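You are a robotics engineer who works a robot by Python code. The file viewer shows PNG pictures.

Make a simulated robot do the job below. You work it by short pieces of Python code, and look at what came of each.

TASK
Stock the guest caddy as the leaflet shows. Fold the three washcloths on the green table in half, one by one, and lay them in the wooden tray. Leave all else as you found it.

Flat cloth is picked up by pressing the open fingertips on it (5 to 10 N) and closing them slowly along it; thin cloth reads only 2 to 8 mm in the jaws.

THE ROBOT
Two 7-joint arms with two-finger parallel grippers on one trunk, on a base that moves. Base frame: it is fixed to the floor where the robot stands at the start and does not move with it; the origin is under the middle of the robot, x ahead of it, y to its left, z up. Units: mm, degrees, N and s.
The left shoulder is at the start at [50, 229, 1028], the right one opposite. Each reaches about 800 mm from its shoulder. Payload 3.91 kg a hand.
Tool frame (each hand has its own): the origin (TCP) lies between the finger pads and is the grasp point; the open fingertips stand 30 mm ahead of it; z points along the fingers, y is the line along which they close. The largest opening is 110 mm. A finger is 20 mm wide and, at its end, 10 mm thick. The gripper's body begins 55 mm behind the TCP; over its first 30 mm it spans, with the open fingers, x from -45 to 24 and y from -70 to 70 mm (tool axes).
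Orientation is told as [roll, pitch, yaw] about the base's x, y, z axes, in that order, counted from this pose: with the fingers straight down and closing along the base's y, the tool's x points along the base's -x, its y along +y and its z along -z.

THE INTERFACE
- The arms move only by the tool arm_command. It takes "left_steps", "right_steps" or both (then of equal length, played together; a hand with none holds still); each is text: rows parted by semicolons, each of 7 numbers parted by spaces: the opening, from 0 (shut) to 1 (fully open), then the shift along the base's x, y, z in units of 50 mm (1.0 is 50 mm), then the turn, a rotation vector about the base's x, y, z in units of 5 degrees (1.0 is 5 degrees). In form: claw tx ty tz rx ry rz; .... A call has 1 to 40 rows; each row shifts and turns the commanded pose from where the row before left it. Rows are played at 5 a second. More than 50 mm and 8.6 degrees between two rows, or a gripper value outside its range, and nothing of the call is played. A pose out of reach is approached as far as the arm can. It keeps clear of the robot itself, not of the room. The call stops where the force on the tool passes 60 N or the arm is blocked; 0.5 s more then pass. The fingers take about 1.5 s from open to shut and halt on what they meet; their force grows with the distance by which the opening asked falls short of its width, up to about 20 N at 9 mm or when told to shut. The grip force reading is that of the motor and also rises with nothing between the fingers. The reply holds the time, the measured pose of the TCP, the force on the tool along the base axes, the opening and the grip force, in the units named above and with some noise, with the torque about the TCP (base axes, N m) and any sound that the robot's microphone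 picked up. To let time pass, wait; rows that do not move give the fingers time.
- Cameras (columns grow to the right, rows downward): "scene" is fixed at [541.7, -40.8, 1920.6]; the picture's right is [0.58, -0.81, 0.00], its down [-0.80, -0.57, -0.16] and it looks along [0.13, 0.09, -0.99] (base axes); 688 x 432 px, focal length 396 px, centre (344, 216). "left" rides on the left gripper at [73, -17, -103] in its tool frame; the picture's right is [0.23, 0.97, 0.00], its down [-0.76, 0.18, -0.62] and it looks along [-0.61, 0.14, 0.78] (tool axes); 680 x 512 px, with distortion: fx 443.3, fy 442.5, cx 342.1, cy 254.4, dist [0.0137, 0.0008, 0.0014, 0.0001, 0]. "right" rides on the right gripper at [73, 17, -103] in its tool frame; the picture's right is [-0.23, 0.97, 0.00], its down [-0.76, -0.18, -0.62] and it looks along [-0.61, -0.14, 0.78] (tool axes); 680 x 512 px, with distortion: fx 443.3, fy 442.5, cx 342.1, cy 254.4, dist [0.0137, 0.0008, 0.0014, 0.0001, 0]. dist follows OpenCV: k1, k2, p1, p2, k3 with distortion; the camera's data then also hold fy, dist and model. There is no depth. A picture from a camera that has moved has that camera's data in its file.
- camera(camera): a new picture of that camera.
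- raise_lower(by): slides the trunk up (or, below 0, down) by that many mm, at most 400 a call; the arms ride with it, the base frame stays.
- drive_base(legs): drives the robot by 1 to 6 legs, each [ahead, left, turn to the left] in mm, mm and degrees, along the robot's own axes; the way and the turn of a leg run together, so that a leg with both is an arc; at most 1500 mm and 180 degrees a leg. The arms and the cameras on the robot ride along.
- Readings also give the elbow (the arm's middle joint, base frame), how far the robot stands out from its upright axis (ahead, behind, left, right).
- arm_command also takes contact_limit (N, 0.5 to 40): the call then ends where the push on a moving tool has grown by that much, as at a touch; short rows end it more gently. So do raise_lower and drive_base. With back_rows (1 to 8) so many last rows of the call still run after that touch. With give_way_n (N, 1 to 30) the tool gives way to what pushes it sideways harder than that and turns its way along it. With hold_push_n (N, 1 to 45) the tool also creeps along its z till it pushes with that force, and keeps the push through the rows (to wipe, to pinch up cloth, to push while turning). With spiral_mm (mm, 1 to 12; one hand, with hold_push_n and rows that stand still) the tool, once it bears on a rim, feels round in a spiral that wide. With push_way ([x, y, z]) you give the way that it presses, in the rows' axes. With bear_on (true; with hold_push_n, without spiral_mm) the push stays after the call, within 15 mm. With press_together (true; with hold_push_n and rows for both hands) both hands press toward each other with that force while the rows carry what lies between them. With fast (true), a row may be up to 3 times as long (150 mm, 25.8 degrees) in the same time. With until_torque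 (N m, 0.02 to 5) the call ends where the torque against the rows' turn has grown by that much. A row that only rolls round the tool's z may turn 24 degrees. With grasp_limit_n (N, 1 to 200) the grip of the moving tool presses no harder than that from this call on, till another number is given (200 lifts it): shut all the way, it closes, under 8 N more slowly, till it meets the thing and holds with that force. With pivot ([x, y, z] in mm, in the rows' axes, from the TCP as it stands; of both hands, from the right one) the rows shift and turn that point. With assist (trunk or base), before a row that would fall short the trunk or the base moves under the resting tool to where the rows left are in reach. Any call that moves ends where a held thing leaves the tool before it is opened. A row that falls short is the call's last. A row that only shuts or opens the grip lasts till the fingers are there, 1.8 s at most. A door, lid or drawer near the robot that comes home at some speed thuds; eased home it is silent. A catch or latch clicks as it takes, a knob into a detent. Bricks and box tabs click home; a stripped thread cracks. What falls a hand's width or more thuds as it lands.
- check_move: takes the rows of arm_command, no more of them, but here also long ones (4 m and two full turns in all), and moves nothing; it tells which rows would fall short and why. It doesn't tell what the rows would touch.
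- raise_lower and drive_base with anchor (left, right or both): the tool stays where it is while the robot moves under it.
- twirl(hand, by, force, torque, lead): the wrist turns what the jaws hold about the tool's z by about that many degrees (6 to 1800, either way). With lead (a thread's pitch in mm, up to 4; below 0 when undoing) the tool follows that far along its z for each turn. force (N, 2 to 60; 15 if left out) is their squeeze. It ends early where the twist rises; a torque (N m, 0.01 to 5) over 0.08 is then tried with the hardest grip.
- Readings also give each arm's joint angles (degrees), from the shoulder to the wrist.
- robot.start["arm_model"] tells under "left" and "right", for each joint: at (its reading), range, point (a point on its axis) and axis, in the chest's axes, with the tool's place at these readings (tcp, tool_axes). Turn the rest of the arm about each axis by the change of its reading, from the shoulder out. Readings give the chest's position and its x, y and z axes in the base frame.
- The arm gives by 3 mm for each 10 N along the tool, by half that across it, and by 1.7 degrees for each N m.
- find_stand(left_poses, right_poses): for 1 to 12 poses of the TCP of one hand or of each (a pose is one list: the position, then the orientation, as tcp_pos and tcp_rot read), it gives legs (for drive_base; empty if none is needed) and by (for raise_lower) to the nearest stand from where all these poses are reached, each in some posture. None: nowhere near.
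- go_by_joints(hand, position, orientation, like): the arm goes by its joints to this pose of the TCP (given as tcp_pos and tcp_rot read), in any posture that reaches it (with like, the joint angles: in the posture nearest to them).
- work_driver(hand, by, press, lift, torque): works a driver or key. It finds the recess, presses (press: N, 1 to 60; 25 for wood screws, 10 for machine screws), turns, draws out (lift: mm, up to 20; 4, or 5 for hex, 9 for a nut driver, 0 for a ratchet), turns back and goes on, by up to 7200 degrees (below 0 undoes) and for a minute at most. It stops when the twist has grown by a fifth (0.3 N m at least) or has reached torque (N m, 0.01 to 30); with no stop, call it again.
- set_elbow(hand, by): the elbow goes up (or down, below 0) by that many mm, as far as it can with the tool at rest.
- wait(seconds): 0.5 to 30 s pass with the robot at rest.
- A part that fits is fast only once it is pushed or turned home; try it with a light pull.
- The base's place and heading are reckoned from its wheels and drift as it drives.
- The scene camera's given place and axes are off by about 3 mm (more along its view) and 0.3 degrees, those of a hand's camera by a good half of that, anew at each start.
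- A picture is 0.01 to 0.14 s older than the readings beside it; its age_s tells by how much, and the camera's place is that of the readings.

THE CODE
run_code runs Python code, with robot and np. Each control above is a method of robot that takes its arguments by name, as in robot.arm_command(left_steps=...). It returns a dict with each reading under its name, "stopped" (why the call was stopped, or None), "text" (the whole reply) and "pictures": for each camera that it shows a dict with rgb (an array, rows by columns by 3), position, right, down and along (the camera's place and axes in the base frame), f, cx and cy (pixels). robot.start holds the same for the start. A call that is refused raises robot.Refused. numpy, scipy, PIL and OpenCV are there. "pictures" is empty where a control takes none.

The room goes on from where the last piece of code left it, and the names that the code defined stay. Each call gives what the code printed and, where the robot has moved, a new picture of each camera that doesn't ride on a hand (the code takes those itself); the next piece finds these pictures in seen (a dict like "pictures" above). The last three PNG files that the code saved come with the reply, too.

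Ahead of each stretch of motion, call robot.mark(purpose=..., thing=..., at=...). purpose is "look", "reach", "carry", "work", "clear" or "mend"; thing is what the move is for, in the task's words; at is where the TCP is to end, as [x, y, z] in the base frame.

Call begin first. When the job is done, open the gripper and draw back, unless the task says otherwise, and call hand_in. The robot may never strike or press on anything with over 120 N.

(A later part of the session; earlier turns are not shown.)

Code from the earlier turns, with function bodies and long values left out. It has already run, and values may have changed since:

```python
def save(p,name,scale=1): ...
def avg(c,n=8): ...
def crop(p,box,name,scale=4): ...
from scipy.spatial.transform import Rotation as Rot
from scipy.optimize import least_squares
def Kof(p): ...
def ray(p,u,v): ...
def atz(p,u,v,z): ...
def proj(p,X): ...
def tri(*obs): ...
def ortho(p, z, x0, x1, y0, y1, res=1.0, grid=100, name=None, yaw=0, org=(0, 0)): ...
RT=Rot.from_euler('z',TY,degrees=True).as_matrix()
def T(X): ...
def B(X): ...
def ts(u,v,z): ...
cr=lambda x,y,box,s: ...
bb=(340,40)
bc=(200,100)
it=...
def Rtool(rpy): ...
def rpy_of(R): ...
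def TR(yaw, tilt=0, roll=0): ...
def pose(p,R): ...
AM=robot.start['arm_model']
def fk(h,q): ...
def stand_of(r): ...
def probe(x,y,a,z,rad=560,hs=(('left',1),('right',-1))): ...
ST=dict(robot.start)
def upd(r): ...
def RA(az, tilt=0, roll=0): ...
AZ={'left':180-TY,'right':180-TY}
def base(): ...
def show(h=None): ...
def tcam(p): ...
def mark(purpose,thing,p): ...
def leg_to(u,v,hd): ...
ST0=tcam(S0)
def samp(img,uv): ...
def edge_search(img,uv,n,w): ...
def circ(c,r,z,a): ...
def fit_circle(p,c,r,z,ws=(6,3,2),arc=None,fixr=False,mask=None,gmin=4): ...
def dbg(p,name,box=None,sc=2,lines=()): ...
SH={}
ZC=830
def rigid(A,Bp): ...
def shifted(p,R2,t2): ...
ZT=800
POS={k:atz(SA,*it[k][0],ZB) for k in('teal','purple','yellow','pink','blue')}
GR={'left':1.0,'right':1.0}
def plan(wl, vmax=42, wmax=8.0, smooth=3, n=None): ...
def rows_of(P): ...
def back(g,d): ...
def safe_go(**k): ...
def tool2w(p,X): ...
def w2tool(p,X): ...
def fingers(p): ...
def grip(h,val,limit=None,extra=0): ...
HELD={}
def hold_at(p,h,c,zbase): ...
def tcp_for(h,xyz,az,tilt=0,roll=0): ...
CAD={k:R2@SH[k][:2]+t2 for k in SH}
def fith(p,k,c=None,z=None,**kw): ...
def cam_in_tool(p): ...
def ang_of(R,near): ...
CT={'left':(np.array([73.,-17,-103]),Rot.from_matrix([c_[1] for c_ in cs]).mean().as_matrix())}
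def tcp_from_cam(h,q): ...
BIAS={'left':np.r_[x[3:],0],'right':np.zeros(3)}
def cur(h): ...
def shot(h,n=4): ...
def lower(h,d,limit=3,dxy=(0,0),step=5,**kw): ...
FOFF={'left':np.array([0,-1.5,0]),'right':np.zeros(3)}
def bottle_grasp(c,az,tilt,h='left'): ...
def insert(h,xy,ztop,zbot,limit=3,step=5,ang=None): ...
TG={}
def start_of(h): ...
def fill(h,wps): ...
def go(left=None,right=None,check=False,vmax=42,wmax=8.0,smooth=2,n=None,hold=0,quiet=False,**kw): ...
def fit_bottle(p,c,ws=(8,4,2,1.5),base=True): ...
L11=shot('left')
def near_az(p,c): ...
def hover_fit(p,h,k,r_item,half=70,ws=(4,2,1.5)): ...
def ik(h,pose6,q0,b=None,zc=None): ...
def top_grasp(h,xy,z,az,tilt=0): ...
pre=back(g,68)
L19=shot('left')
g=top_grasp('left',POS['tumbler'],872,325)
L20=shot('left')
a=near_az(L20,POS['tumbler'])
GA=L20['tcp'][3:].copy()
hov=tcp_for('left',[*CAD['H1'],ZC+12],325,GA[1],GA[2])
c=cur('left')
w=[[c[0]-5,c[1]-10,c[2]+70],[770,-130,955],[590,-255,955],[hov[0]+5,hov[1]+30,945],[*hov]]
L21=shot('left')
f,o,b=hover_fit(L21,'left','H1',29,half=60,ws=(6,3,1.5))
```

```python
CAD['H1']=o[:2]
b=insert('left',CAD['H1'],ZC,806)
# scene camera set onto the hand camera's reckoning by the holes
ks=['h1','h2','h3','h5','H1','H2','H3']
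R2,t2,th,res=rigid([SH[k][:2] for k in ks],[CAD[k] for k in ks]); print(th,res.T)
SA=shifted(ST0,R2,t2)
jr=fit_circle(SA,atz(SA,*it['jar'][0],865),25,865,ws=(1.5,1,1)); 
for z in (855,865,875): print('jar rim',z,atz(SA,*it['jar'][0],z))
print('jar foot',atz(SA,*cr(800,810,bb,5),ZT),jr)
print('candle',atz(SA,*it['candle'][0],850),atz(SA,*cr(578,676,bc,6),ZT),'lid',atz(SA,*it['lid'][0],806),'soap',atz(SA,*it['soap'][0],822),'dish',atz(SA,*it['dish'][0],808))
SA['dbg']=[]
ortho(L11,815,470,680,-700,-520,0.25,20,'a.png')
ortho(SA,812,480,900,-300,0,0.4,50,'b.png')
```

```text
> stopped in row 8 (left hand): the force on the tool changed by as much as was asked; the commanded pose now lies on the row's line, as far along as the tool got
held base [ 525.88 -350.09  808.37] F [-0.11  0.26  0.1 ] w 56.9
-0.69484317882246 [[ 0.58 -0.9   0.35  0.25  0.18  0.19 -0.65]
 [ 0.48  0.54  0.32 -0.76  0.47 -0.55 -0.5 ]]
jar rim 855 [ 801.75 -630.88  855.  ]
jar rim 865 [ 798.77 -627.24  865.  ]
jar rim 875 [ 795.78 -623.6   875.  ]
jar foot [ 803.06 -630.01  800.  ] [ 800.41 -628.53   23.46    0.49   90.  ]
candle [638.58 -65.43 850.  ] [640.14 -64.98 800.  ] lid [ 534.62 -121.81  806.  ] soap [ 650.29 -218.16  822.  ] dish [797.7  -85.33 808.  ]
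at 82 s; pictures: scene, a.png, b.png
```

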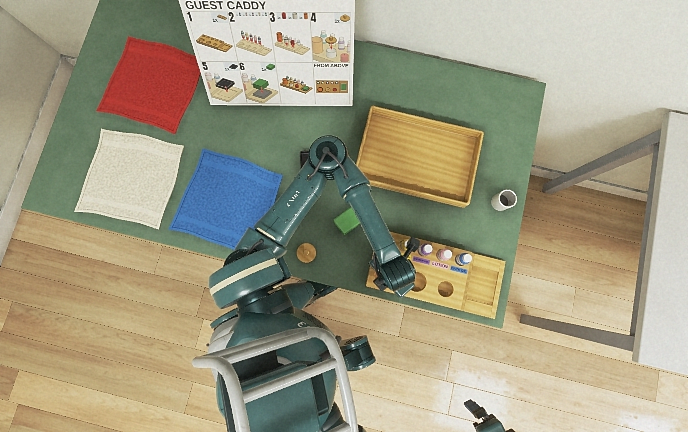

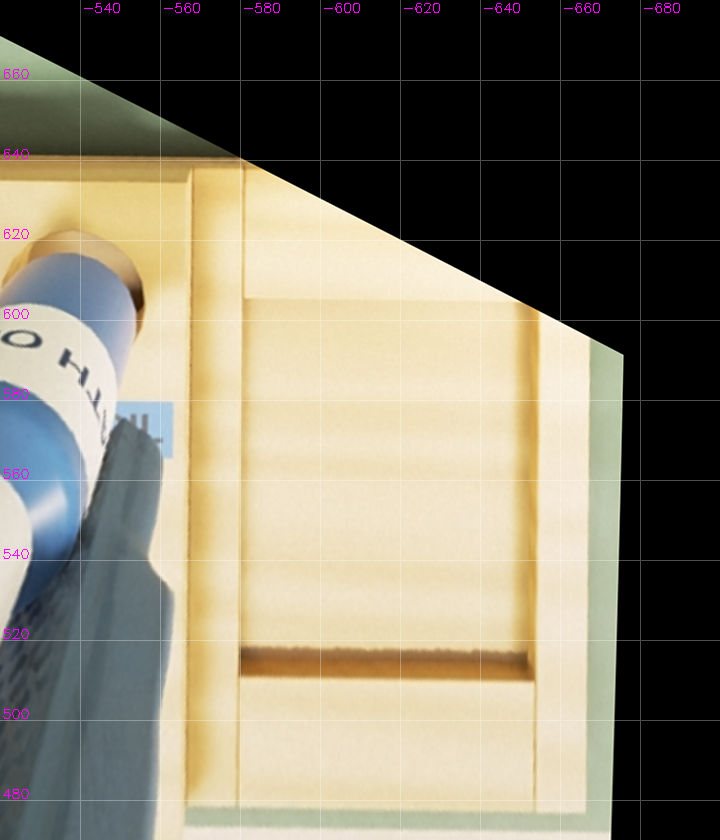

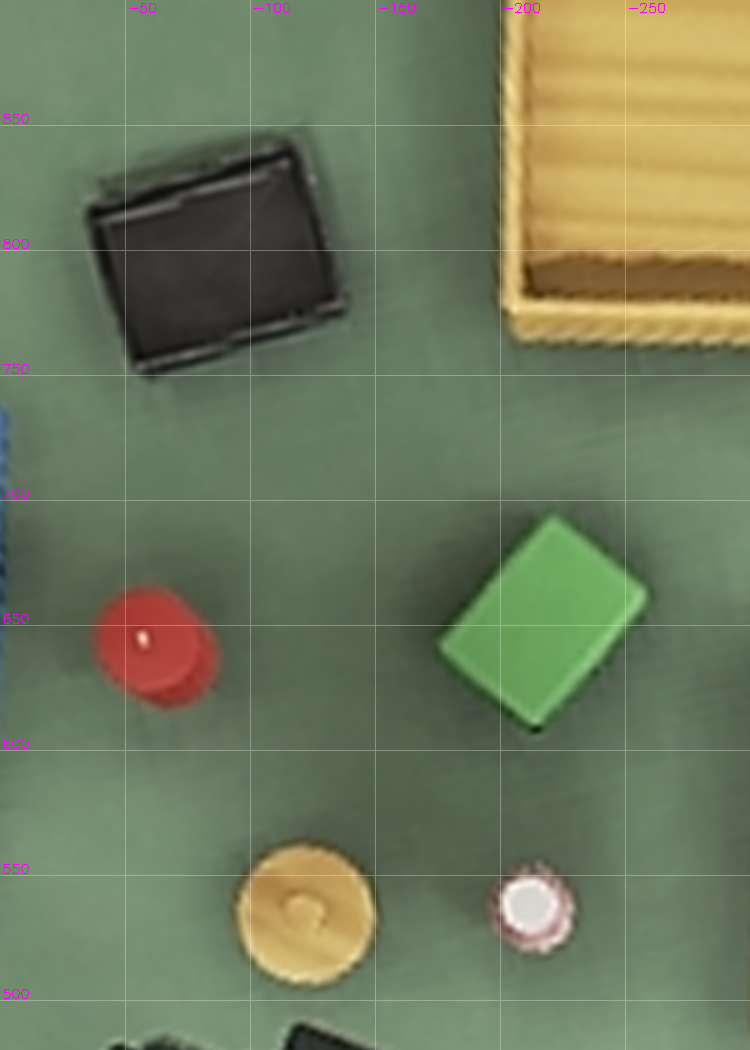

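```python
c=cur('left')
mark('clear','orange tumbler',[c[0],c[1],965])
grip('left',0.68); HELD.pop('left')
safe_go(left=[[c[0],c[1],965,None,0,0,0.68]],vmax=35)
leg=leg_to(228,-360,0); print(leg)
mark('reach','white jar',[802,-630,860])
h0=base()[2]
r=upd(robot.drive_base(legs=[leg])); 
for h in AZ: AZ[h]+=leg[2]
TG.clear(); show()
R1=shot('right'); L22=shot('left'); save(R1,'a.png',1.4); save(L22,'b.png',1.4)
```

```text
left [ 525.8  -351.47  880.2   325.     -0.1    -0.  ] w 75.0 gf 0.0 F [-0.2  0.3 -0.1] q [92.1, 32.7, -83.5, 122.9, -84.3, 95.4, 106.5] elb [ 747.04 -148.87 1040.  ]
base [ 248.98 -137.93  -50.8 ] chest z 1027.7 t 83.0 stopped None
left [ 525.74 -350.81  964.6   325.     -0.1     0.2 ] w 75.0 gf 0.0 F [-0.02  0.22 -0.1 ] q [104.2, 31.7, -79.6, 118.1, -70.5, 99.8, 105.1] elb [ 739.26 -147.05 1098.1 ]
base [ 248.98 -137.93  -50.8 ] chest z 1027.2 t 84.4 stopped None
[78.85665193014913, -216.63206091918974, 50.8]
left [ 568.66 -296.03  965.3   373.5    -0.1     0.1 ] w 75.0 gf 0.0 F [-0.32  0.02 -0.3 ] q [104.2, 31.6, -79.5, 118.0, -70.6, 99.8, 105.0] elb [ 557.98   -0.34 1097.9 ]
right [ 580.18 -684.51  995.7   178.      0.1    -0.2 ] w 110.0 gf 0.1 F [-0.13 -0.06  0.  ] q [-15.6, 125.6, 29.3, 114.7, -54.7, 84.3, -143.5] elb [ 324.6  -842.06 1204.  ]
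base [ 228.47 -363.44   -2.7 ] chest z 1027.1 t 87.0 stopped None
at 87 s; pictures: scene, a.png, b.png
```

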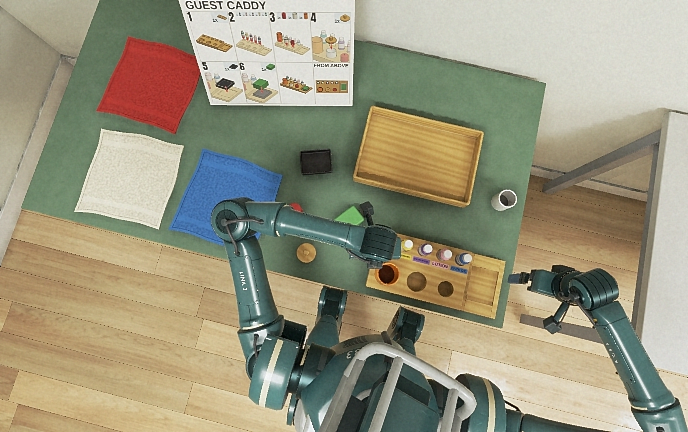

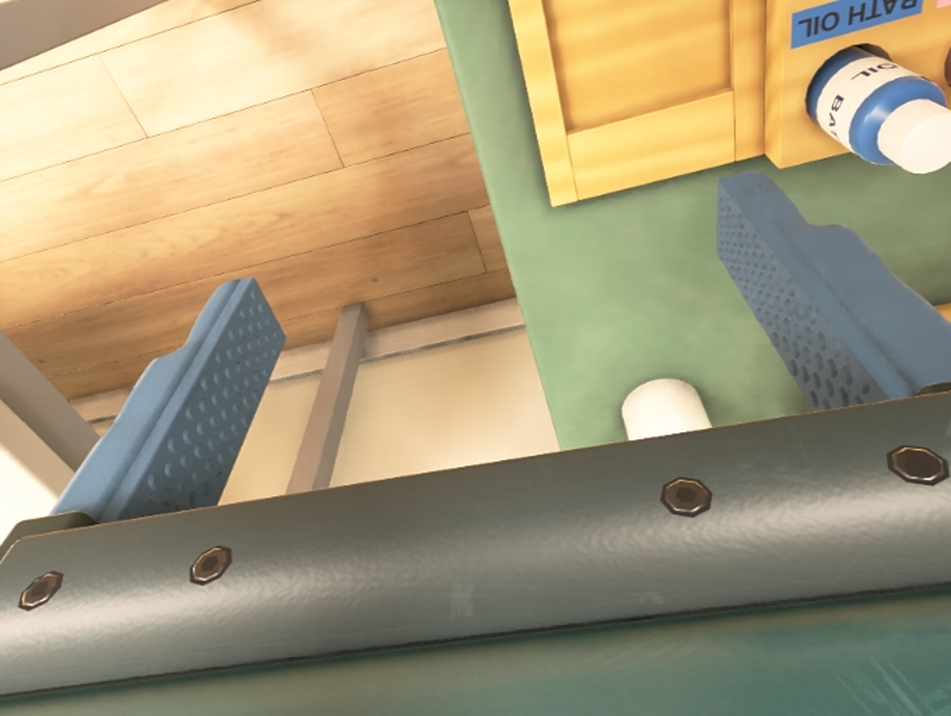

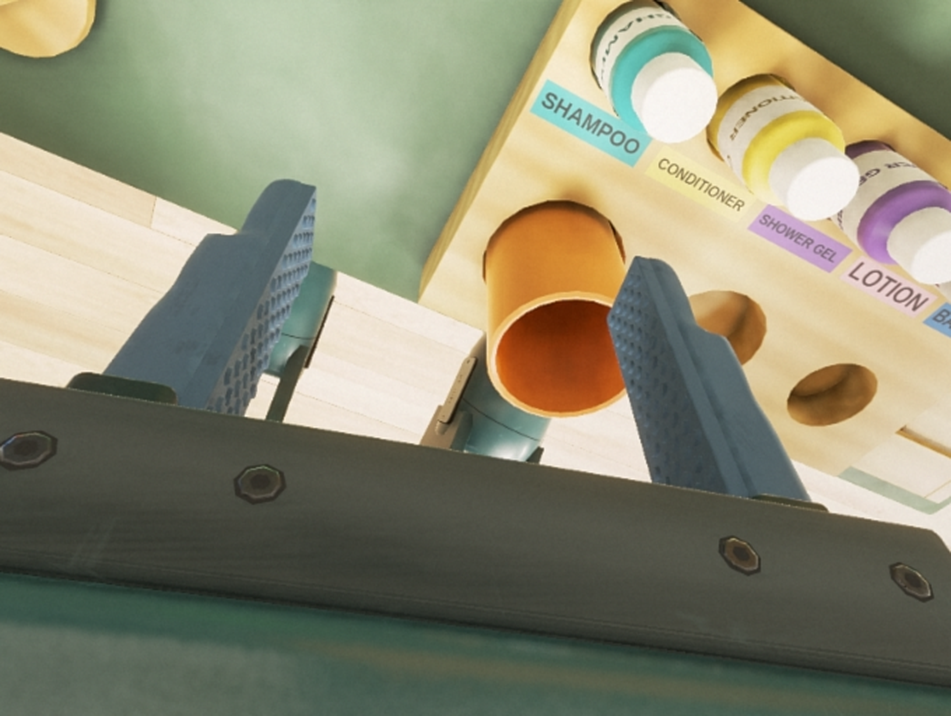

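```python
H3n=fit_circle(L22,atz(L22,832/1.4,394/1.4,ZC),21.5,ZC,ws=(4,2,1.5)); H1n=fit_circle(L22,atz(L22,555/1.4,262/1.4,ZC),31,ZC,ws=(6,3,1.5),arc=(-40,80),fixr=True)
print(H3n,CAD['H3'],H1n,CAD['H1'])
dbg(L22,'b.png',(300,100,680,350),2.5)
a=near_az(R1,[802,-630]); jf=fit_circle(R1,atz(R1,662/1.4,410/1.4,ZT),25,ZT,ws=(5,3,1.5),arc=(a-70,a+70)); print('jar',jf)
dbg(R1,'a.png',(60,80,680,340),2.2,fingers(R1))
print(w2tool(R1,[[0,0,0]])*0, R1['tcp'])
```

```text
[ 523.96 -521.59   21.73    0.02   90.  ] [ 523.88 -515.11] [ 525.88 -354.29   31.      0.14   90.  ] [ 526.19 -350.  ]
jar [ 810.86 -621.93   24.96    0.05   90.  ]
[[0. 0. 0.]] [ 579.82 -684.    997.09  178.12    0.11   -0.14]
at 87 s; pictures: b.png, a.png
```

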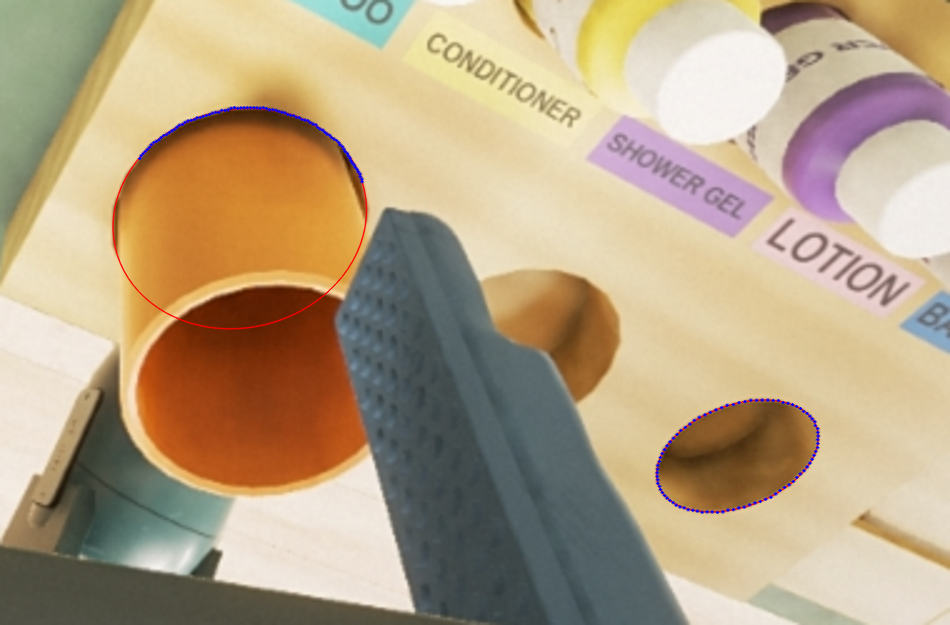

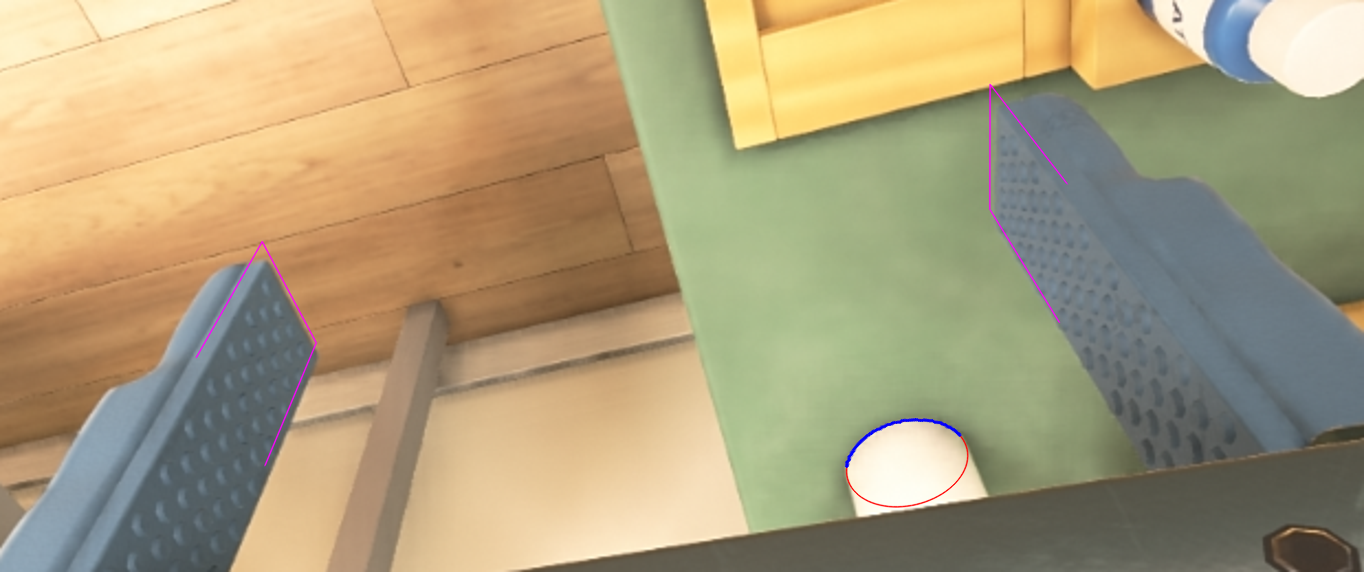

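```python
obs=np.array([cr(265,262,(60,80),2.2),cr(317,355,(60,80),2.2),cr(998,102,(60,80),2.2),cr(997,218,(60,80),2.2)])
Xf=np.array([[10,-55,30],[-10,-55,30],[10,55,30],[-10,55,30.]])
s=least_squares(lambda d:(proj(R1,tool2w(R1,Xf+d))-obs).ravel(),[0,0,0]); print(s.x,s.fun)
FOFF['right']=np.array([s.x[0]*0.7,s.x[1],0])
CT['right']=(CT['right'][0]+[0,0,1.3],CT['right'][1])
d=np.array([0,-5.0])
for k in CAD: CAD[k]=CAD[k]+d
POS['jar']=np.array([807.,-625]); POS['candle']=np.array([639.5,-65])+d; POS['lid']=np.array([534.6,-121.8])+d
gj=top_grasp('right',POS['jar'],868,130); pj=back(gj,55)
gc=top_grasp('left',POS['candle'],866,345); pc=back(gc,55)
cl,crr=cur('left'),cur('right')
wl=[[620,-140,955,355,0,0,0.62],[*pc,0.6]]; wr=[[760,-640,965,140,0,0,0.8],[*pj,0.72]]
mark('reach','white jar and red candle',gj)
safe_go(left=wl,right=wr,hold=1)
R2_=shot('right'); L23=shot('left')
def fit_cyl(p,c,r,zs,ws=(8,4,2,1.5)):
    a=near_az(p,c); f=fit_circle(p,c,r,ZT,ws=ws,arc=(a-65,a+65)); print('foot',f)
    for z in zs: print(z,fit_circle(p,f,f[2],z,ws=(4,2),arc=(a+100,a+260)))
    return f
fj=fit_cyl(R2_,POS['jar'],25,(854,858)); fc=fit_cyl(L23,POS['candle'],20,(848,852))
dbg(R2_,'a.png',None,1.6); dbg(L23,'b.png',None,1.6)
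```

```text
[-1.41  0.36 -2.28] [-0.32 -2.57  0.65  0.91 -0.15 -1.02 -0.11  2.8 ]
Traceback (most recent call last):
  File "code44", line 15, in <module>
    safe_go(left=wl,right=wr,hold=1)
    ~~~~~~~^^^^^^^^^^^^^^^^^^^^^^^^^
  File "code14", line 6, in safe_go
    if 'every row is in reach' not in c['text']: raise RuntimeError(c['text'])
                                                 ^^^^^^^^^^^^^^^^^^^^^^^^^^^^^
RuntimeError: right hand would fall short: row 8, 9 (row 8: joint 1, 2 at its end (1 is at the shoulder); short by 22.0 mm and 3.0 degrees; another posture of the arm reaches the last pose; with assist the robot looks for a place from which the rows are in reach)
at 87 s; pictures: scene
```

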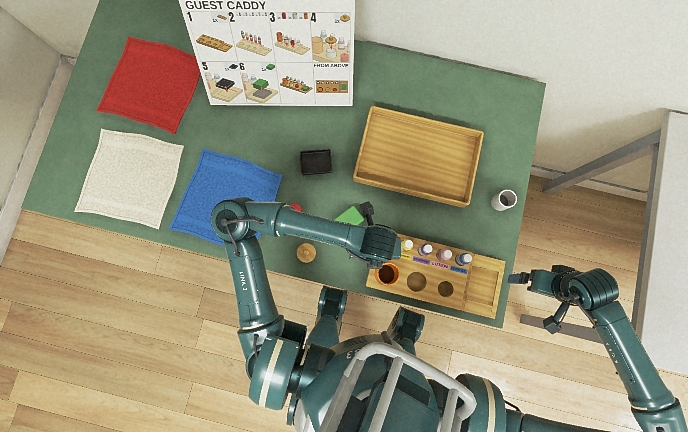

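```python
def w_fk(h,q,b=None,zc=None):
    b=base() if b is None else b; zc=zc or ST['chest position'][2]
    Rb=Rot.from_euler('z',b[2],degrees=True).as_matrix(); P,Q,pts=fk(h,q); o=np.array([b[0],b[1],zc])
    return Rb@P+o,Rb@Q,Rb@pts[3]+o
q0=np.array(ST['right_joint angles']); print(w_fk('right',q0)[0],cur('right'))
tgt=pj.copy(); tgt[2]=935
rng=np.random.default_rng(0); sols=[]
lo,hi=np.array(AM['right']['range']).T
for i in range(40):
    q,e,el=ik('right',tgt,rng.uniform(lo,hi))
    if e<0.5 and 1030<el[2]<1130: sols.append((np.abs(q-q0).max(),q,el))
for s_ in sorted(sols,key=lambda s:s[0]): print(np.round(s_[1]),np.round(s_[2]))
```

```text
[ 579.86 -687.87  995.54] [ 579.82 -684.    997.09  178.12    0.11   -0.14]
[  90.   28.  -68.   60. -102.  109. -103.] [ 543. -738. 1032.]
[ 102.   30.  -93.   60.  -83.   98. -102.] [ 534. -745. 1083.]
[ 104.   30.  -97.   60.  -79.   96. -103.] [ 532. -744. 1091.]
[ 106.   29. -103.   60.  -76.   93. -103.] [ 530. -742. 1102.]
[ 109.   29. -108.   60.  108.  -91.   76.] [ 529. -740. 1112.]
[104.  30. -97.  60. 100. -96.  77.] [ 532. -744. 1091.]
[  95.   30.  -79.   60.   87. -104.   78.] [ 539. -743. 1054.]
at 87 s; pictures: none, as the robot has not moved
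```

```python
q1=np.array([102,30,-93,60,-83,98,-102.])
for s_ in np.linspace(0,1,11):
    P,Q,el=w_fk('right',q0+(q1-q0)*s_); print(round(s_,1),np.round(P),np.round(Q[:,2],2),np.round(el))
for wr in ([[580,-760,930,150],[*tgt]],[[580,-700,900,150],[*tgt]],[[700,-760,935,150],[*tgt]],[[*tgt]]):
    go(right=wr,check=True)
```

```text
0.0 [ 580. -688.  996.] [-0.  0. -1.] [ 323. -844. 1204.]
0.1 [ 583. -756. 1001.] [ 0.09  0.11 -0.99] [ 283. -872. 1167.]
0.2 [ 583. -807.  985.] [ 0.15  0.22 -0.96] [ 261. -891. 1119.]
0.3 [ 590. -835.  952.] [ 0.19  0.33 -0.92] [ 260. -903. 1067.]
0.4 [ 609. -836.  913.] [ 0.18  0.44 -0.88] [ 280. -905. 1019.]
0.5 [ 639. -814.  879.] [ 0.14  0.51 -0.85] [ 318. -898.  983.]
0.6 [ 677. -775.  857.] [ 0.07  0.54 -0.84] [ 367. -882.  965.]
0.7 [ 714. -728.  852.] [-0.01  0.51 -0.86] [ 421. -858.  968.]
0.8 [ 749. -683.  863.] [-0.06  0.41 -0.91] [ 471. -827.  991.]
0.9 [ 779. -648.  890.] [-0.06  0.23 -0.97] [ 510. -788. 1031.]
1.0 [ 806. -627.  937.] [ 0.   -0.01 -1.  ] [ 533. -745. 1084.]
12 rows right hand would fall short: row 11, 12 (row 11: joint 1, 2 at its end (1 is at the shoulder); short by 12.0 mm and 1.0 degrees; another posture of the arm reaches the last pose; with assist the robot looks for a place from which the rows are in reach)
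12 rows right hand would fall short: row 11, 12 (row 11: joint 1, 2 at its end (1 is at the shoulder); short by 14.0 mm and 1.0 degrees; another posture of the arm reaches the last pose; with assist the robot looks for a place from which the rows are in reach)
10 rows right hand would fall short: row 9, 10 (row 9: joint 1, 2 at its end (1 is at the shoulder); short by 16.0 mm and 2.0 degrees; another posture of the arm reaches the last pose; with assist the robot looks for a place from which the rows are in reach)
9 rows right hand would fall short: row 8, 9 (row 8: joint 1, 2 at its end (1 is at the shoulder); short by 16.0 mm and 3.0 degrees; another posture of the arm reaches the last pose; with assist the robot looks for a place from which the rows are in reach)
at 87 s; pictures: scene
```

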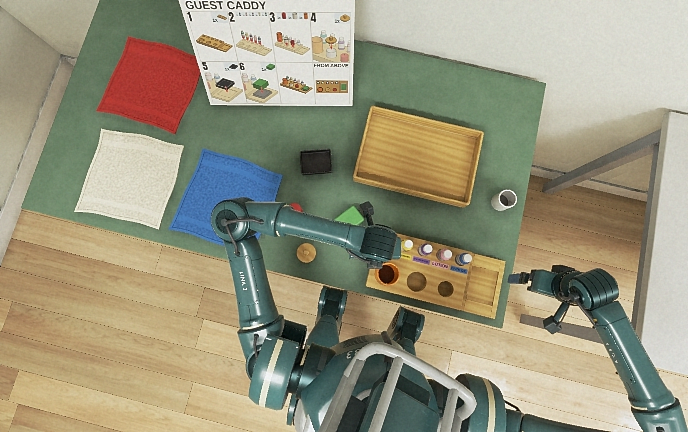

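```python
print('grey table',[ts(636,360,z) for z in(700,800,900)], ts(520,318,0))
for zt in (985,1010):
    tgt=pj.copy(); tgt[2]=zt
    q1,e,el=ik('right',tgt,np.array([108,30,-90,55,-80,103,-102.])); print(np.round(q1),e,el)
    for s_ in np.linspace(0,1,11):
        P,Q,el=w_fk('right',q0+(q1-q0)*s_); print(round(s_,1),np.round(P),np.round(Q[:,2],2),np.round(el))
```

```text
grey table [array([  466.25, -1131.42,   700.  ]), array([  468.01, -1058.31,   800.  ]), array([ 469.78, -985.2 ,  900.  ])] [  513.43 -1088.01     0.  ]
[ 106.   28.  -92.   55.  -81.  103. -104.] 0.0006998962742713009 [ 534.42 -733.01 1105.44]
0.0 [ 580. -688.  996.] [-0.  0. -1.] [ 323. -844. 1204.]
0.1 [ 584. -757. 1005.] [ 0.09  0.11 -0.99] [ 282. -872. 1166.]
0.2 [ 583. -810.  991.] [ 0.16  0.23 -0.96] [ 260. -892. 1116.]
0.3 [ 590. -839.  960.] [ 0.2   0.35 -0.92] [ 261. -903. 1063.]
0.4 [ 610. -840.  923.] [ 0.19  0.46 -0.87] [ 283. -905. 1016.]
0.5 [ 643. -817.  892.] [ 0.14  0.54 -0.83] [ 324. -897.  982.]
0.6 [ 683. -777.  875.] [ 0.07  0.57 -0.82] [ 376. -879.  967.]
0.7 [ 722. -729.  875.] [-0.01  0.54 -0.84] [ 431. -853.  974.]
0.8 [ 756. -683.  894.] [-0.07  0.42 -0.9 ] [ 480. -820. 1003.]
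0.9 [ 784. -647.  929.] [-0.07  0.24 -0.97] [ 517. -779. 1049.]
1.0 [ 806. -624.  985.] [-0. -0. -1.] [ 534. -733. 1105.]
[ 108.   26.  -91.   52.  -81.  105. -106.] 0.002378668905478704 [ 534.92 -724.65 1117.22]
0.0 [ 580. -688.  996.] [-0.  0. -1.] [ 323. -844. 1204.]
0.1 [ 584. -759. 1007.] [ 0.09  0.11 -0.99] [ 281. -872. 1165.]
0.2 [ 583. -813.  994.] [ 0.16  0.23 -0.96] [ 260. -892. 1115.]
0.3 [ 590. -842.  963.] [ 0.2   0.36 -0.91] [ 261. -903. 1061.]
0.4 [ 612. -843.  926.] [ 0.2   0.47 -0.86] [ 285. -904. 1013.]
0.5 [ 646. -820.  896.] [ 0.15  0.55 -0.82] [ 328. -896.  980.]
0.6 [ 687. -779.  882.] [ 0.07  0.59 -0.81] [ 381. -877.  967.]
0.7 [ 726. -730.  886.] [-0.02  0.55 -0.84] [ 437. -850.  977.]
0.8 [ 761. -684.  908.] [-0.07  0.43 -0.9 ] [ 486. -815. 1009.]
0.9 [ 788. -648.  949.] [-0.07  0.24 -0.97] [ 520. -772. 1058.]
1.0 [ 806. -624. 1010.] [-0. -0. -1.] [ 535. -725. 1117.]
at 87 s; pictures: none, as the robot has not moved
```

```python
def by_joints(h,p6,like):
    r=upd(robot.go_by_joints(hand=h,position=[float(x) for x in B(np.array(p6[:3])+BIAS[h])],orientation=[float(x) for x in rpy_of(RT@RA(*p6[3:6]))],like=[float(x) for x in like]))
    AZ[h]=p6[3]; TG[h]=np.array(p6[:6],float); show(h); return r
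tgt=pj.copy(); tgt[2]=985
mark('reach','white jar',gj)
try:
    r=by_joints('right',tgt,[106,28,-92,55,-81,103,-104]); print(r['text'])
except robot.Refused as e: print('refused',e)
```

```text
right [ 806.03 -625.03  985.1   129.8    -0.     -0.1 ] w 110.0 gf 0.0 F [0. 0. 0.] q [105.7, 28.2, -90.7, 55.3, -82.3, 103.2, -104.2] elb [ 534.15 -732.55 1104.1 ]
base [ 228.53 -363.57   -2.7 ] chest z 1027.2 t 91.8 stopped None
time_s: 91.8
left_tcp_pos: [637.6, -63.3, 965.2]
left_tcp_rot: [-0.1, -0.1, -144.7]
left_ft_force: [-0.2, -0.2, -0.2]
left_wrist_torque: [0.03, -0.02, 0.0]
left_gripper_width: 75.0
left_grasp_force: 0.2
left_joint angles: [104.0, 31.6, -79.3, 118.0, -70.7, 100.0, 105.1]
left_elbow: [518.9, 207.0, 1097.0]
right_tcp_pos: [980.5, -281.0, 985.1]
right_tcp_rot: [0.1, 0.0, -28.4]
right_ft_force: [0.0, 0.0, 0.0]
right_wrist_torque: [0.0, 0.0, 0.0]
right_gripper_width: 110.0
right_grasp_force: 0.0
right_joint angles: [105.7, 28.2, -90.7, 55.3, -82.3, 103.2, -104.2]
right_elbow: [768.0, -481.8, 1104.1]
trunk travel left (down, up): [-247.0, 256.0]
robot x, y, heading: [347.2, -252.7, 19.1]
stands out: [650.0, 300.0, 440.0, 420.0]
chest position: [345.7, -251.6, 1027.2]
chest axes: [[0.9433, 0.3318, 0.0001], [-0.3318, 0.9433, 0.0001], [0.0, -0.0001, 1.0]]
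at 92 s; pictures: scene
```

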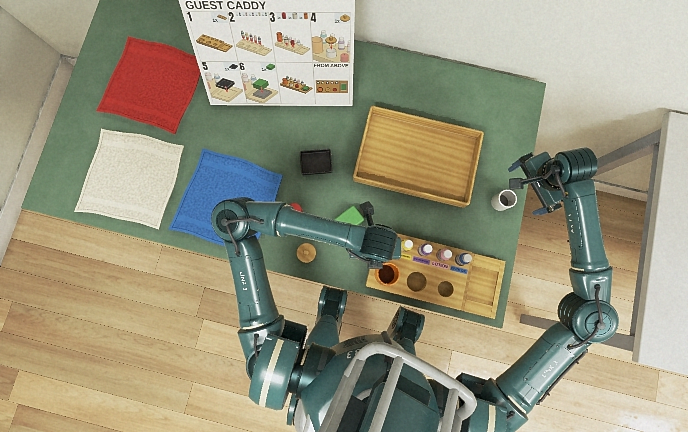

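```python
R2a=shot('right')
wl=[[620,-140,955,355,0,0,0.62],[*pc,0.6]]; wr=[[*((pj+tgt)/2),0.85],[*pj,0.72]]
mark('reach','white jar and red candle',gj)
safe_go(left=wl,right=wr,hold=1)
R2_=shot('right'); L23=shot('left')
def fit_cyl(p,c,r,zs,ws=(8,4,2,1.5)):
    a=near_az(p,c); f=fit_circle(p,c,r,ZT,ws=ws,arc=(a-65,a+65)); print('foot',f)
    for z in zs: print(z,fit_circle(p,f,f[2],z,ws=(4,2),arc=(a+100,a+260)))
    return f
fj=fit_cyl(R2_,POS['jar'],25,(854,858)); fc=fit_cyl(L23,POS['candle'],20,(848,852))
dbg(R2_,'a.png',None,1.6); dbg(L23,'b.png',None,1.6)
```

```text
left [639.1  -70.89 920.9  344.9   -0.1   -0.2 ] w 67.0 gf 0.0 F [-0.07 -0.19 -0.1 ] q [92.0, 67.6, -76.4, 113.5, -82.7, 103.8, 34.3] elb [ 434.43  138.58 1037.  ]
base [ 228.53 -363.57   -2.7 ] chest z 1027.2 t 93.9 stopped None
right [ 806.12 -624.53  919.8   130.1    -0.     -0.2 ] w 80.8 gf 0.0 F [-0.32  0.02  0.1 ] q [99.6, 31.2, -91.7, 61.4, -84.3, 96.5, -102.1] elb [ 533.61 -747.63 1072.1 ]
base [ 228.53 -363.57   -2.7 ] chest z 1027.2 t 93.9 stopped None
foot [ 808.57 -627.57   25.11    0.01   90.  ]
854 [ 808.67 -628.21   25.37    0.02   90.  ]
858 [ 807.81 -626.58   24.76    0.08   90.  ]
foot [637.99 -69.28  20.22   0.19  90.  ]
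848 [634.2  -71.13  20.18   0.08  90.  ]
852 [635.67 -71.02  19.77   0.12  90.  ]
at 94 s; pictures: scene, a.png, b.png
```

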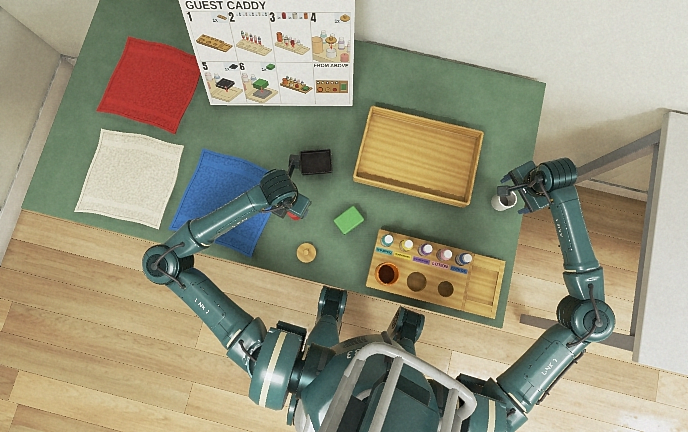

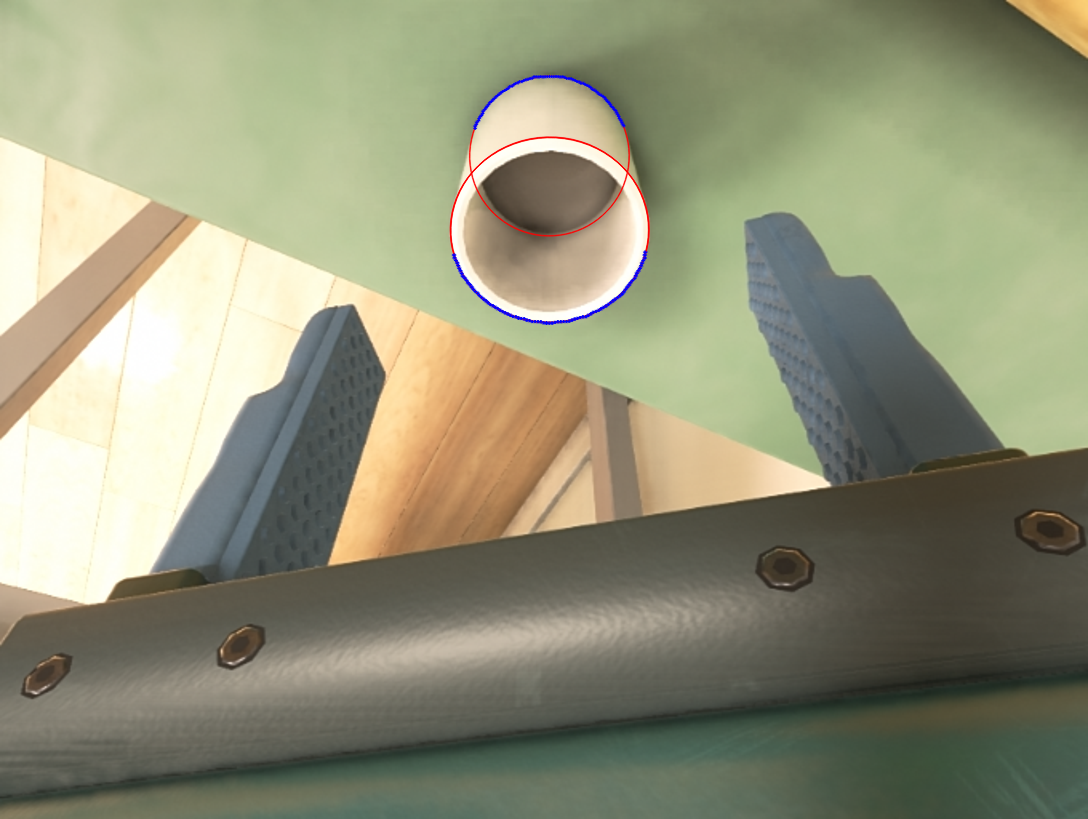

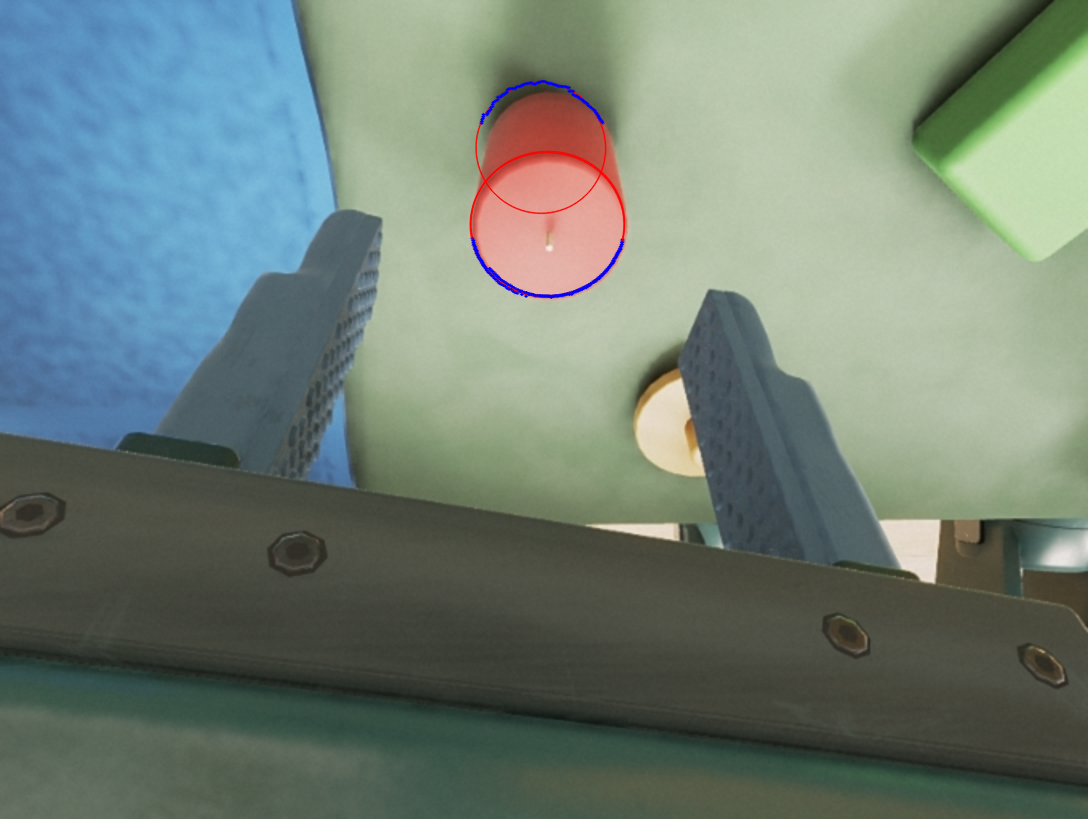

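```python
a=near_az(L23,[634.7,-71.5]); fc=fit_circle(L23,[634.5,-71.7],20,ZT,ws=(2,1.5),arc=(a-65,a+65)); print(fc); L23['dbg']=[]
POS['jar']=fj[:2]; POS['candle']=(fc[:2]+[634.7,-71.5])/2
gj=top_grasp('right',POS['jar'],859,130); gc=top_grasp('left',POS['candle'],858,345)
safe_go(left=[[*back(gc,32),0.56],[*gc,0.52]],right=[[*back(gj,32),0.66],[*gj,0.61]],vmax=25)
r=upd(robot.arm_command(left_steps='0 0 0 0 0 0 0',right_steps='0 0 0 0 0 0 0',grasp_limit_n=12)); GR['left']=GR['right']=0; show()
R3=shot('right'); L24=shot('left')
a=near_az(R3,POS['jar']); fj=fit_circle(R3,POS['jar'],25.1,ZT,ws=(4,2,1.5),arc=(a-60,a+60),fixr=True); print(fj)
a=near_az(L24,POS['candle']); fc=fit_circle(L24,POS['candle'],20,ZT,ws=(3,2,1.5),arc=(a-60,a+60)); print(fc)
hold_at(R3,'right',fj,ZT); hold_at(L24,'left',fc,ZT); GAr=R3['tcp'][3:].copy(); GAl=L24['tcp'][3:].copy()
dbg(L24,'b.png',(200,50,480,330),2.5)
hov=tcp_for('right',[*CAD['H2'],ZC+12],105,GAr[1],GAr[2]); c=cur('right')
mark('carry','white jar',tcp_for('right',[*CAD['H2'],808],105))
safe_go(right=[[c[0]-10,c[1]+5,c[2]+100],[hov[0]+25,hov[1]-25,968,105],[hov[0],hov[1],950],[*hov]],vmax=[42,42,30,28],hold=1)
R4=shot('right'); f,o,b=hover_fit(R4,'right','H2',25.1,half=60,ws=(10,5,3,1.5)); dbg(R4,'a.png',None,1.8)
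```

```text
[635.23 -71.85  20.18   0.03  90.  ]
left [634.24 -73.36 858.4  345.     0.2   -0.1 ] w 57.5 gf 0.1 F [-0.07 -0.19 -0.1 ] q [87.1, 69.7, -82.5, 117.1, -88.8, 94.5, 34.8] elb [ 425.5  142.9 1024. ]
base [ 228.53 -363.57   -2.7 ] chest z 1027.3 t 95.3 stopped None
right [ 807.81 -627.57  856.3   130.1     0.3     0.2 ] w 67.8 gf 0.0 F [-0.04 -0.09  0.2 ] q [93.6, 31.9, -93.2, 62.4, -86.5, 90.5, -102.1] elb [ 534.32 -751.25 1043.  ]
base [ 228.53 -363.57   -2.7 ] chest z 1027.3 t 95.3 stopped None
left [634.18 -73.23 858.4  345.1    0.2   -0.1 ] w 39.3 gf 12.4 F [-0.09  0.04 -0.1 ] q [87.1, 69.7, -82.5, 117.1, -88.8, 94.5, 34.8] elb [ 424.59  143.59 1023.9 ]
right [ 807.79 -627.35  856.1   130.1     0.3     0.1 ] w 48.5 gf 11.6 F [-0.26 -0.11  0.  ] q [93.6, 31.9, -93.1, 62.5, -86.5, 90.4, -102.0] elb [ 534.32 -751.25 1043.  ]
base [ 228.53 -363.57   -2.7 ] chest z 1027.3 t 96.6 stopped None
[ 808.45 -628.09   25.1     0.08   90.  ]
[634.83 -72.45  20.29   0.02  90.  ]
{'base': array([-1.84, -0.15, 58.8 ]), 'axis': array([ 0., -0., -1.])}
{'base': array([-0.37, -1.04, 58.36]), 'axis': array([ 0.,  0., -1.])}
right [ 524.28 -438.67  898.2   104.8     0.3    -0.  ] w 48.5 gf 11.4 F [-0.17 -0.15 -0.6 ] q [105.2, 29.6, -91.5, 127.7, -75.8, 86.5, -9.8] elb [ 530.98 -740.22 1100.  ]
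base [ 228.53 -363.57   -2.7 ] chest z 1027.4 t 100.0 stopped None
foot [ 524.56 -439.67  842.14] [ 524.57 -439.65   25.1     0.08   90.  ] hole [ 528.19 -440.22   27.      0.07   90.  ] was [ 524.57 -439.56]
at 100 s; pictures: scene, b.png, a.png
```

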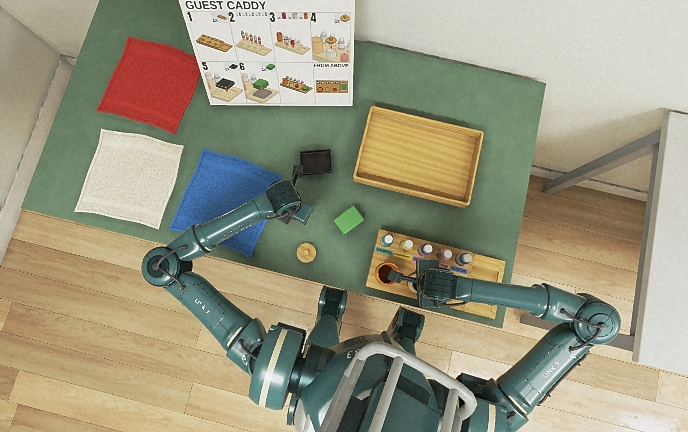

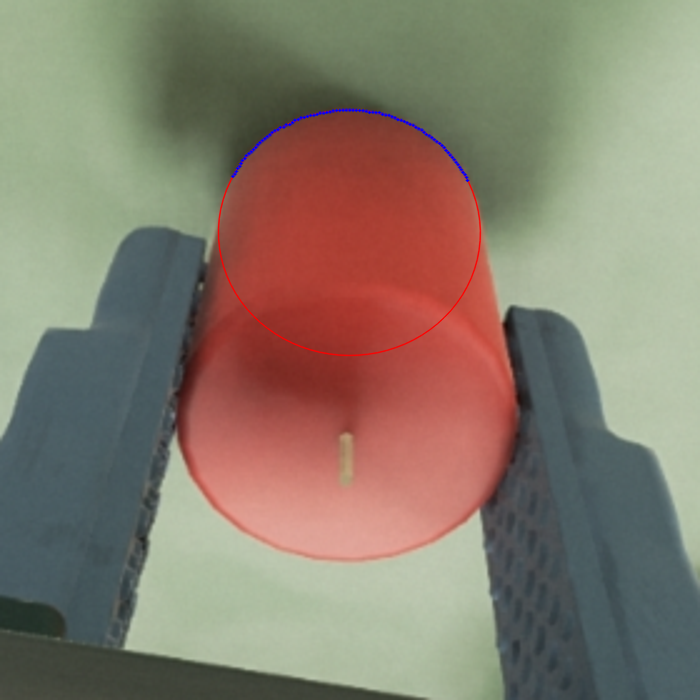

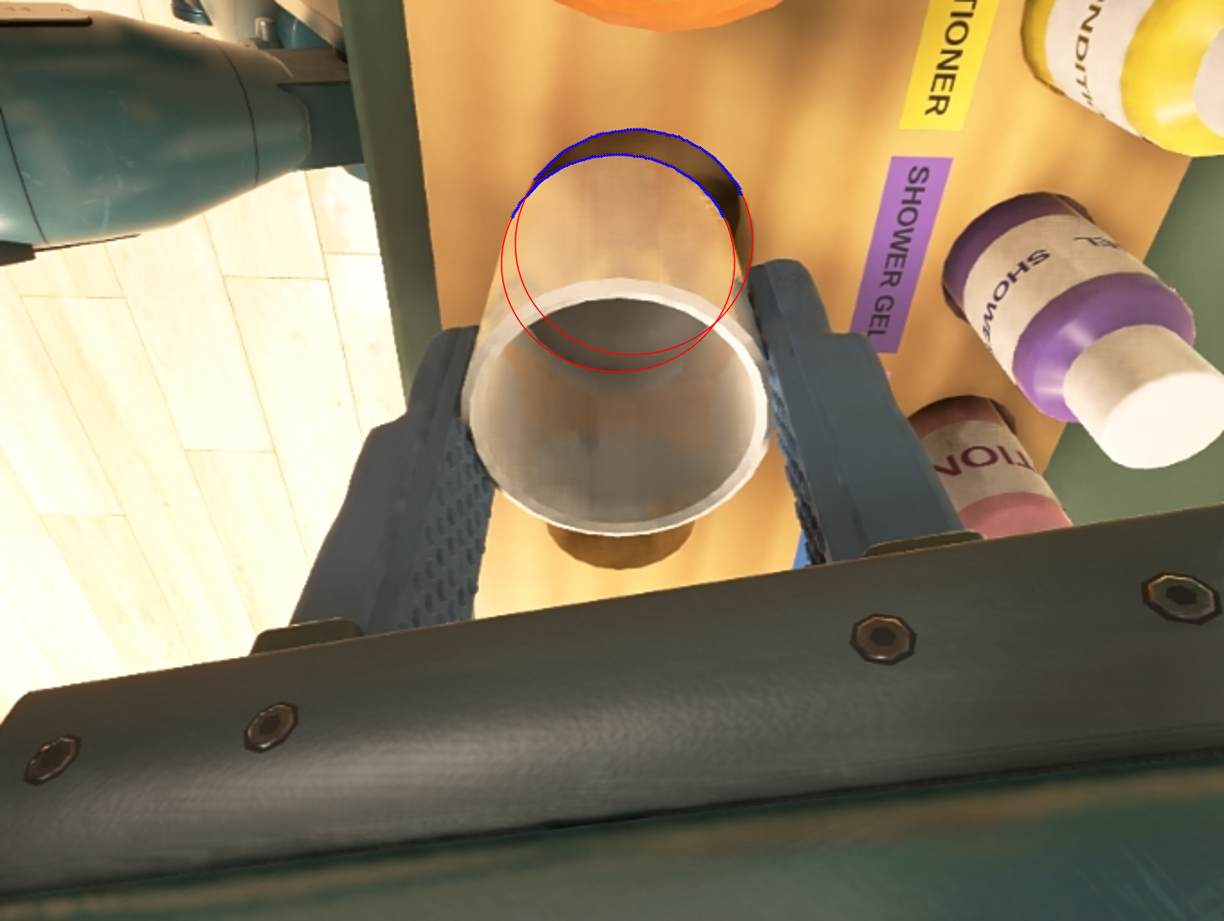

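```python
BIAS['right']=np.array([0,0,-2.6]); shot('right',1)
H2r=o[:2].copy()
b=insert('right',H2r,ZC,806)
R5=shot('right'); save(R5,'a.png',1.2)
```

```text
> stopped in row 8 (right hand): the force on the tool changed by as much as was asked; the commanded pose now lies on the row's line, as far along as the tool got
held base [ 528.55 -440.94  807.69] F [0.07 0.19 0.1 ] w 48.5
at 102 s; pictures: scene, a.png
```

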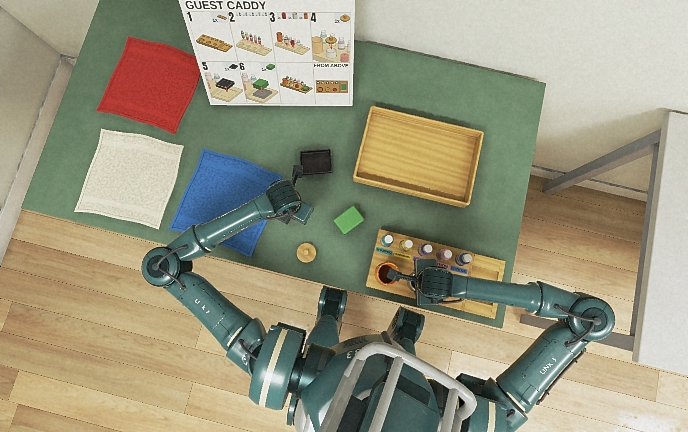

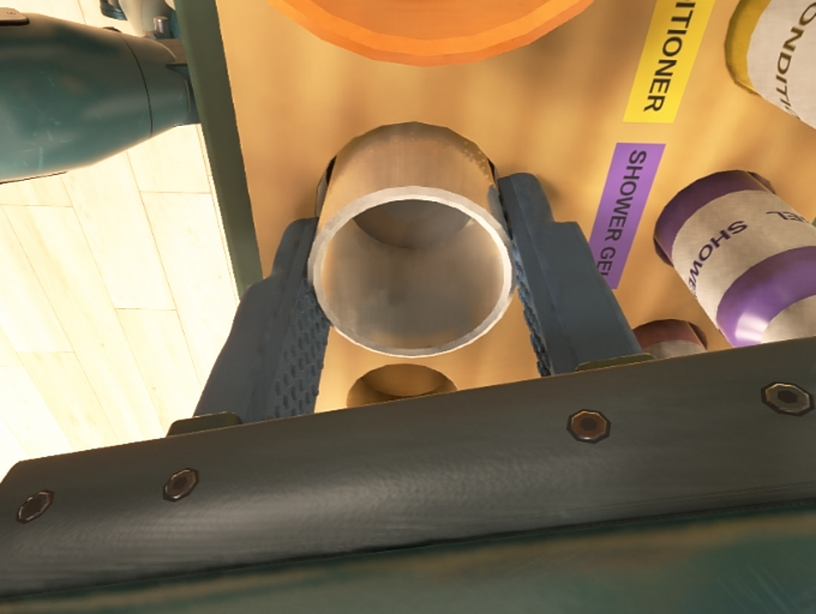

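```python
c=cur('right'); cl=cur('left')
mark('clear','white jar',[520,-880,970])
grip('right',0.6); HELD.pop('right')
CAD['H3']=np.array([524,-521.])
hov=tcp_for('left',[*CAD['H3'],ZC+12],305,GAl[1],GAl[2])
wl=[[cl[0],cl[1]-10,965],[hov[0]+15,hov[1]+50,975,305],[hov[0],hov[1],950],[*hov]]
wr=[[c[0],c[1],960,None,0,0,0.6],[525,-840,975,92],[522,-868,975,90],[520,-880,975,90]]
mark('carry','red candle',tcp_for('left',[*CAD['H3'],808],305))
safe_go(left=wl,right=wr,vmax=[35,42,30,28],hold=1)
L25=shot('left'); f,o,b=hover_fit(L25,'left','H3',20.2,half=60,ws=(8,4,1.5)); dbg(L25,'a.png',None,1.8)
```

```text
right [ 528.3  -439.42  866.4   104.8     0.3    -0.  ] w 65.5 gf 0.0 F [-0.07  0.35  0.  ] q [102.1, 29.5, -95.9, 128.1, -81.5, 83.4, -9.7] elb [ 535.64 -739.61 1084.1 ]
base [ 228.53 -363.57   -2.7 ] chest z 1027.2 t 102.8 stopped None
left [ 523.13 -521.87  900.    305.1     0.3    -0.3 ] w 39.3 gf 11.7 F [-0.09  0.04 -0.7 ] q [100.8, -10.6, -87.4, 91.2, -79.5, 90.0, 49.6] elb [ 579.   -224.05 1084.  ]
base [ 228.53 -363.57   -2.7 ] chest z 1027.1 t 107.1 stopped None
right [ 520.3  -879.74  974.9    90.     -0.1     0.1 ] w 65.5 gf 0.1 F [-0.06  0.13  0.  ] q [106.2, 94.0, -79.8, 104.5, -84.2, 115.9, -80.8] elb [ 251.55 -902.99 1030.1 ]
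base [ 228.53 -363.57   -2.7 ] chest z 1027.1 t 107.1 stopped None
foot [ 524.04 -521.99  841.56] [ 524.11 -522.02   20.2     0.08   90.  ] hole [ 525.69 -517.13   21.5     0.08   88.  ] was [ 524. -521.]
at 107 s; pictures: scene, a.png
```

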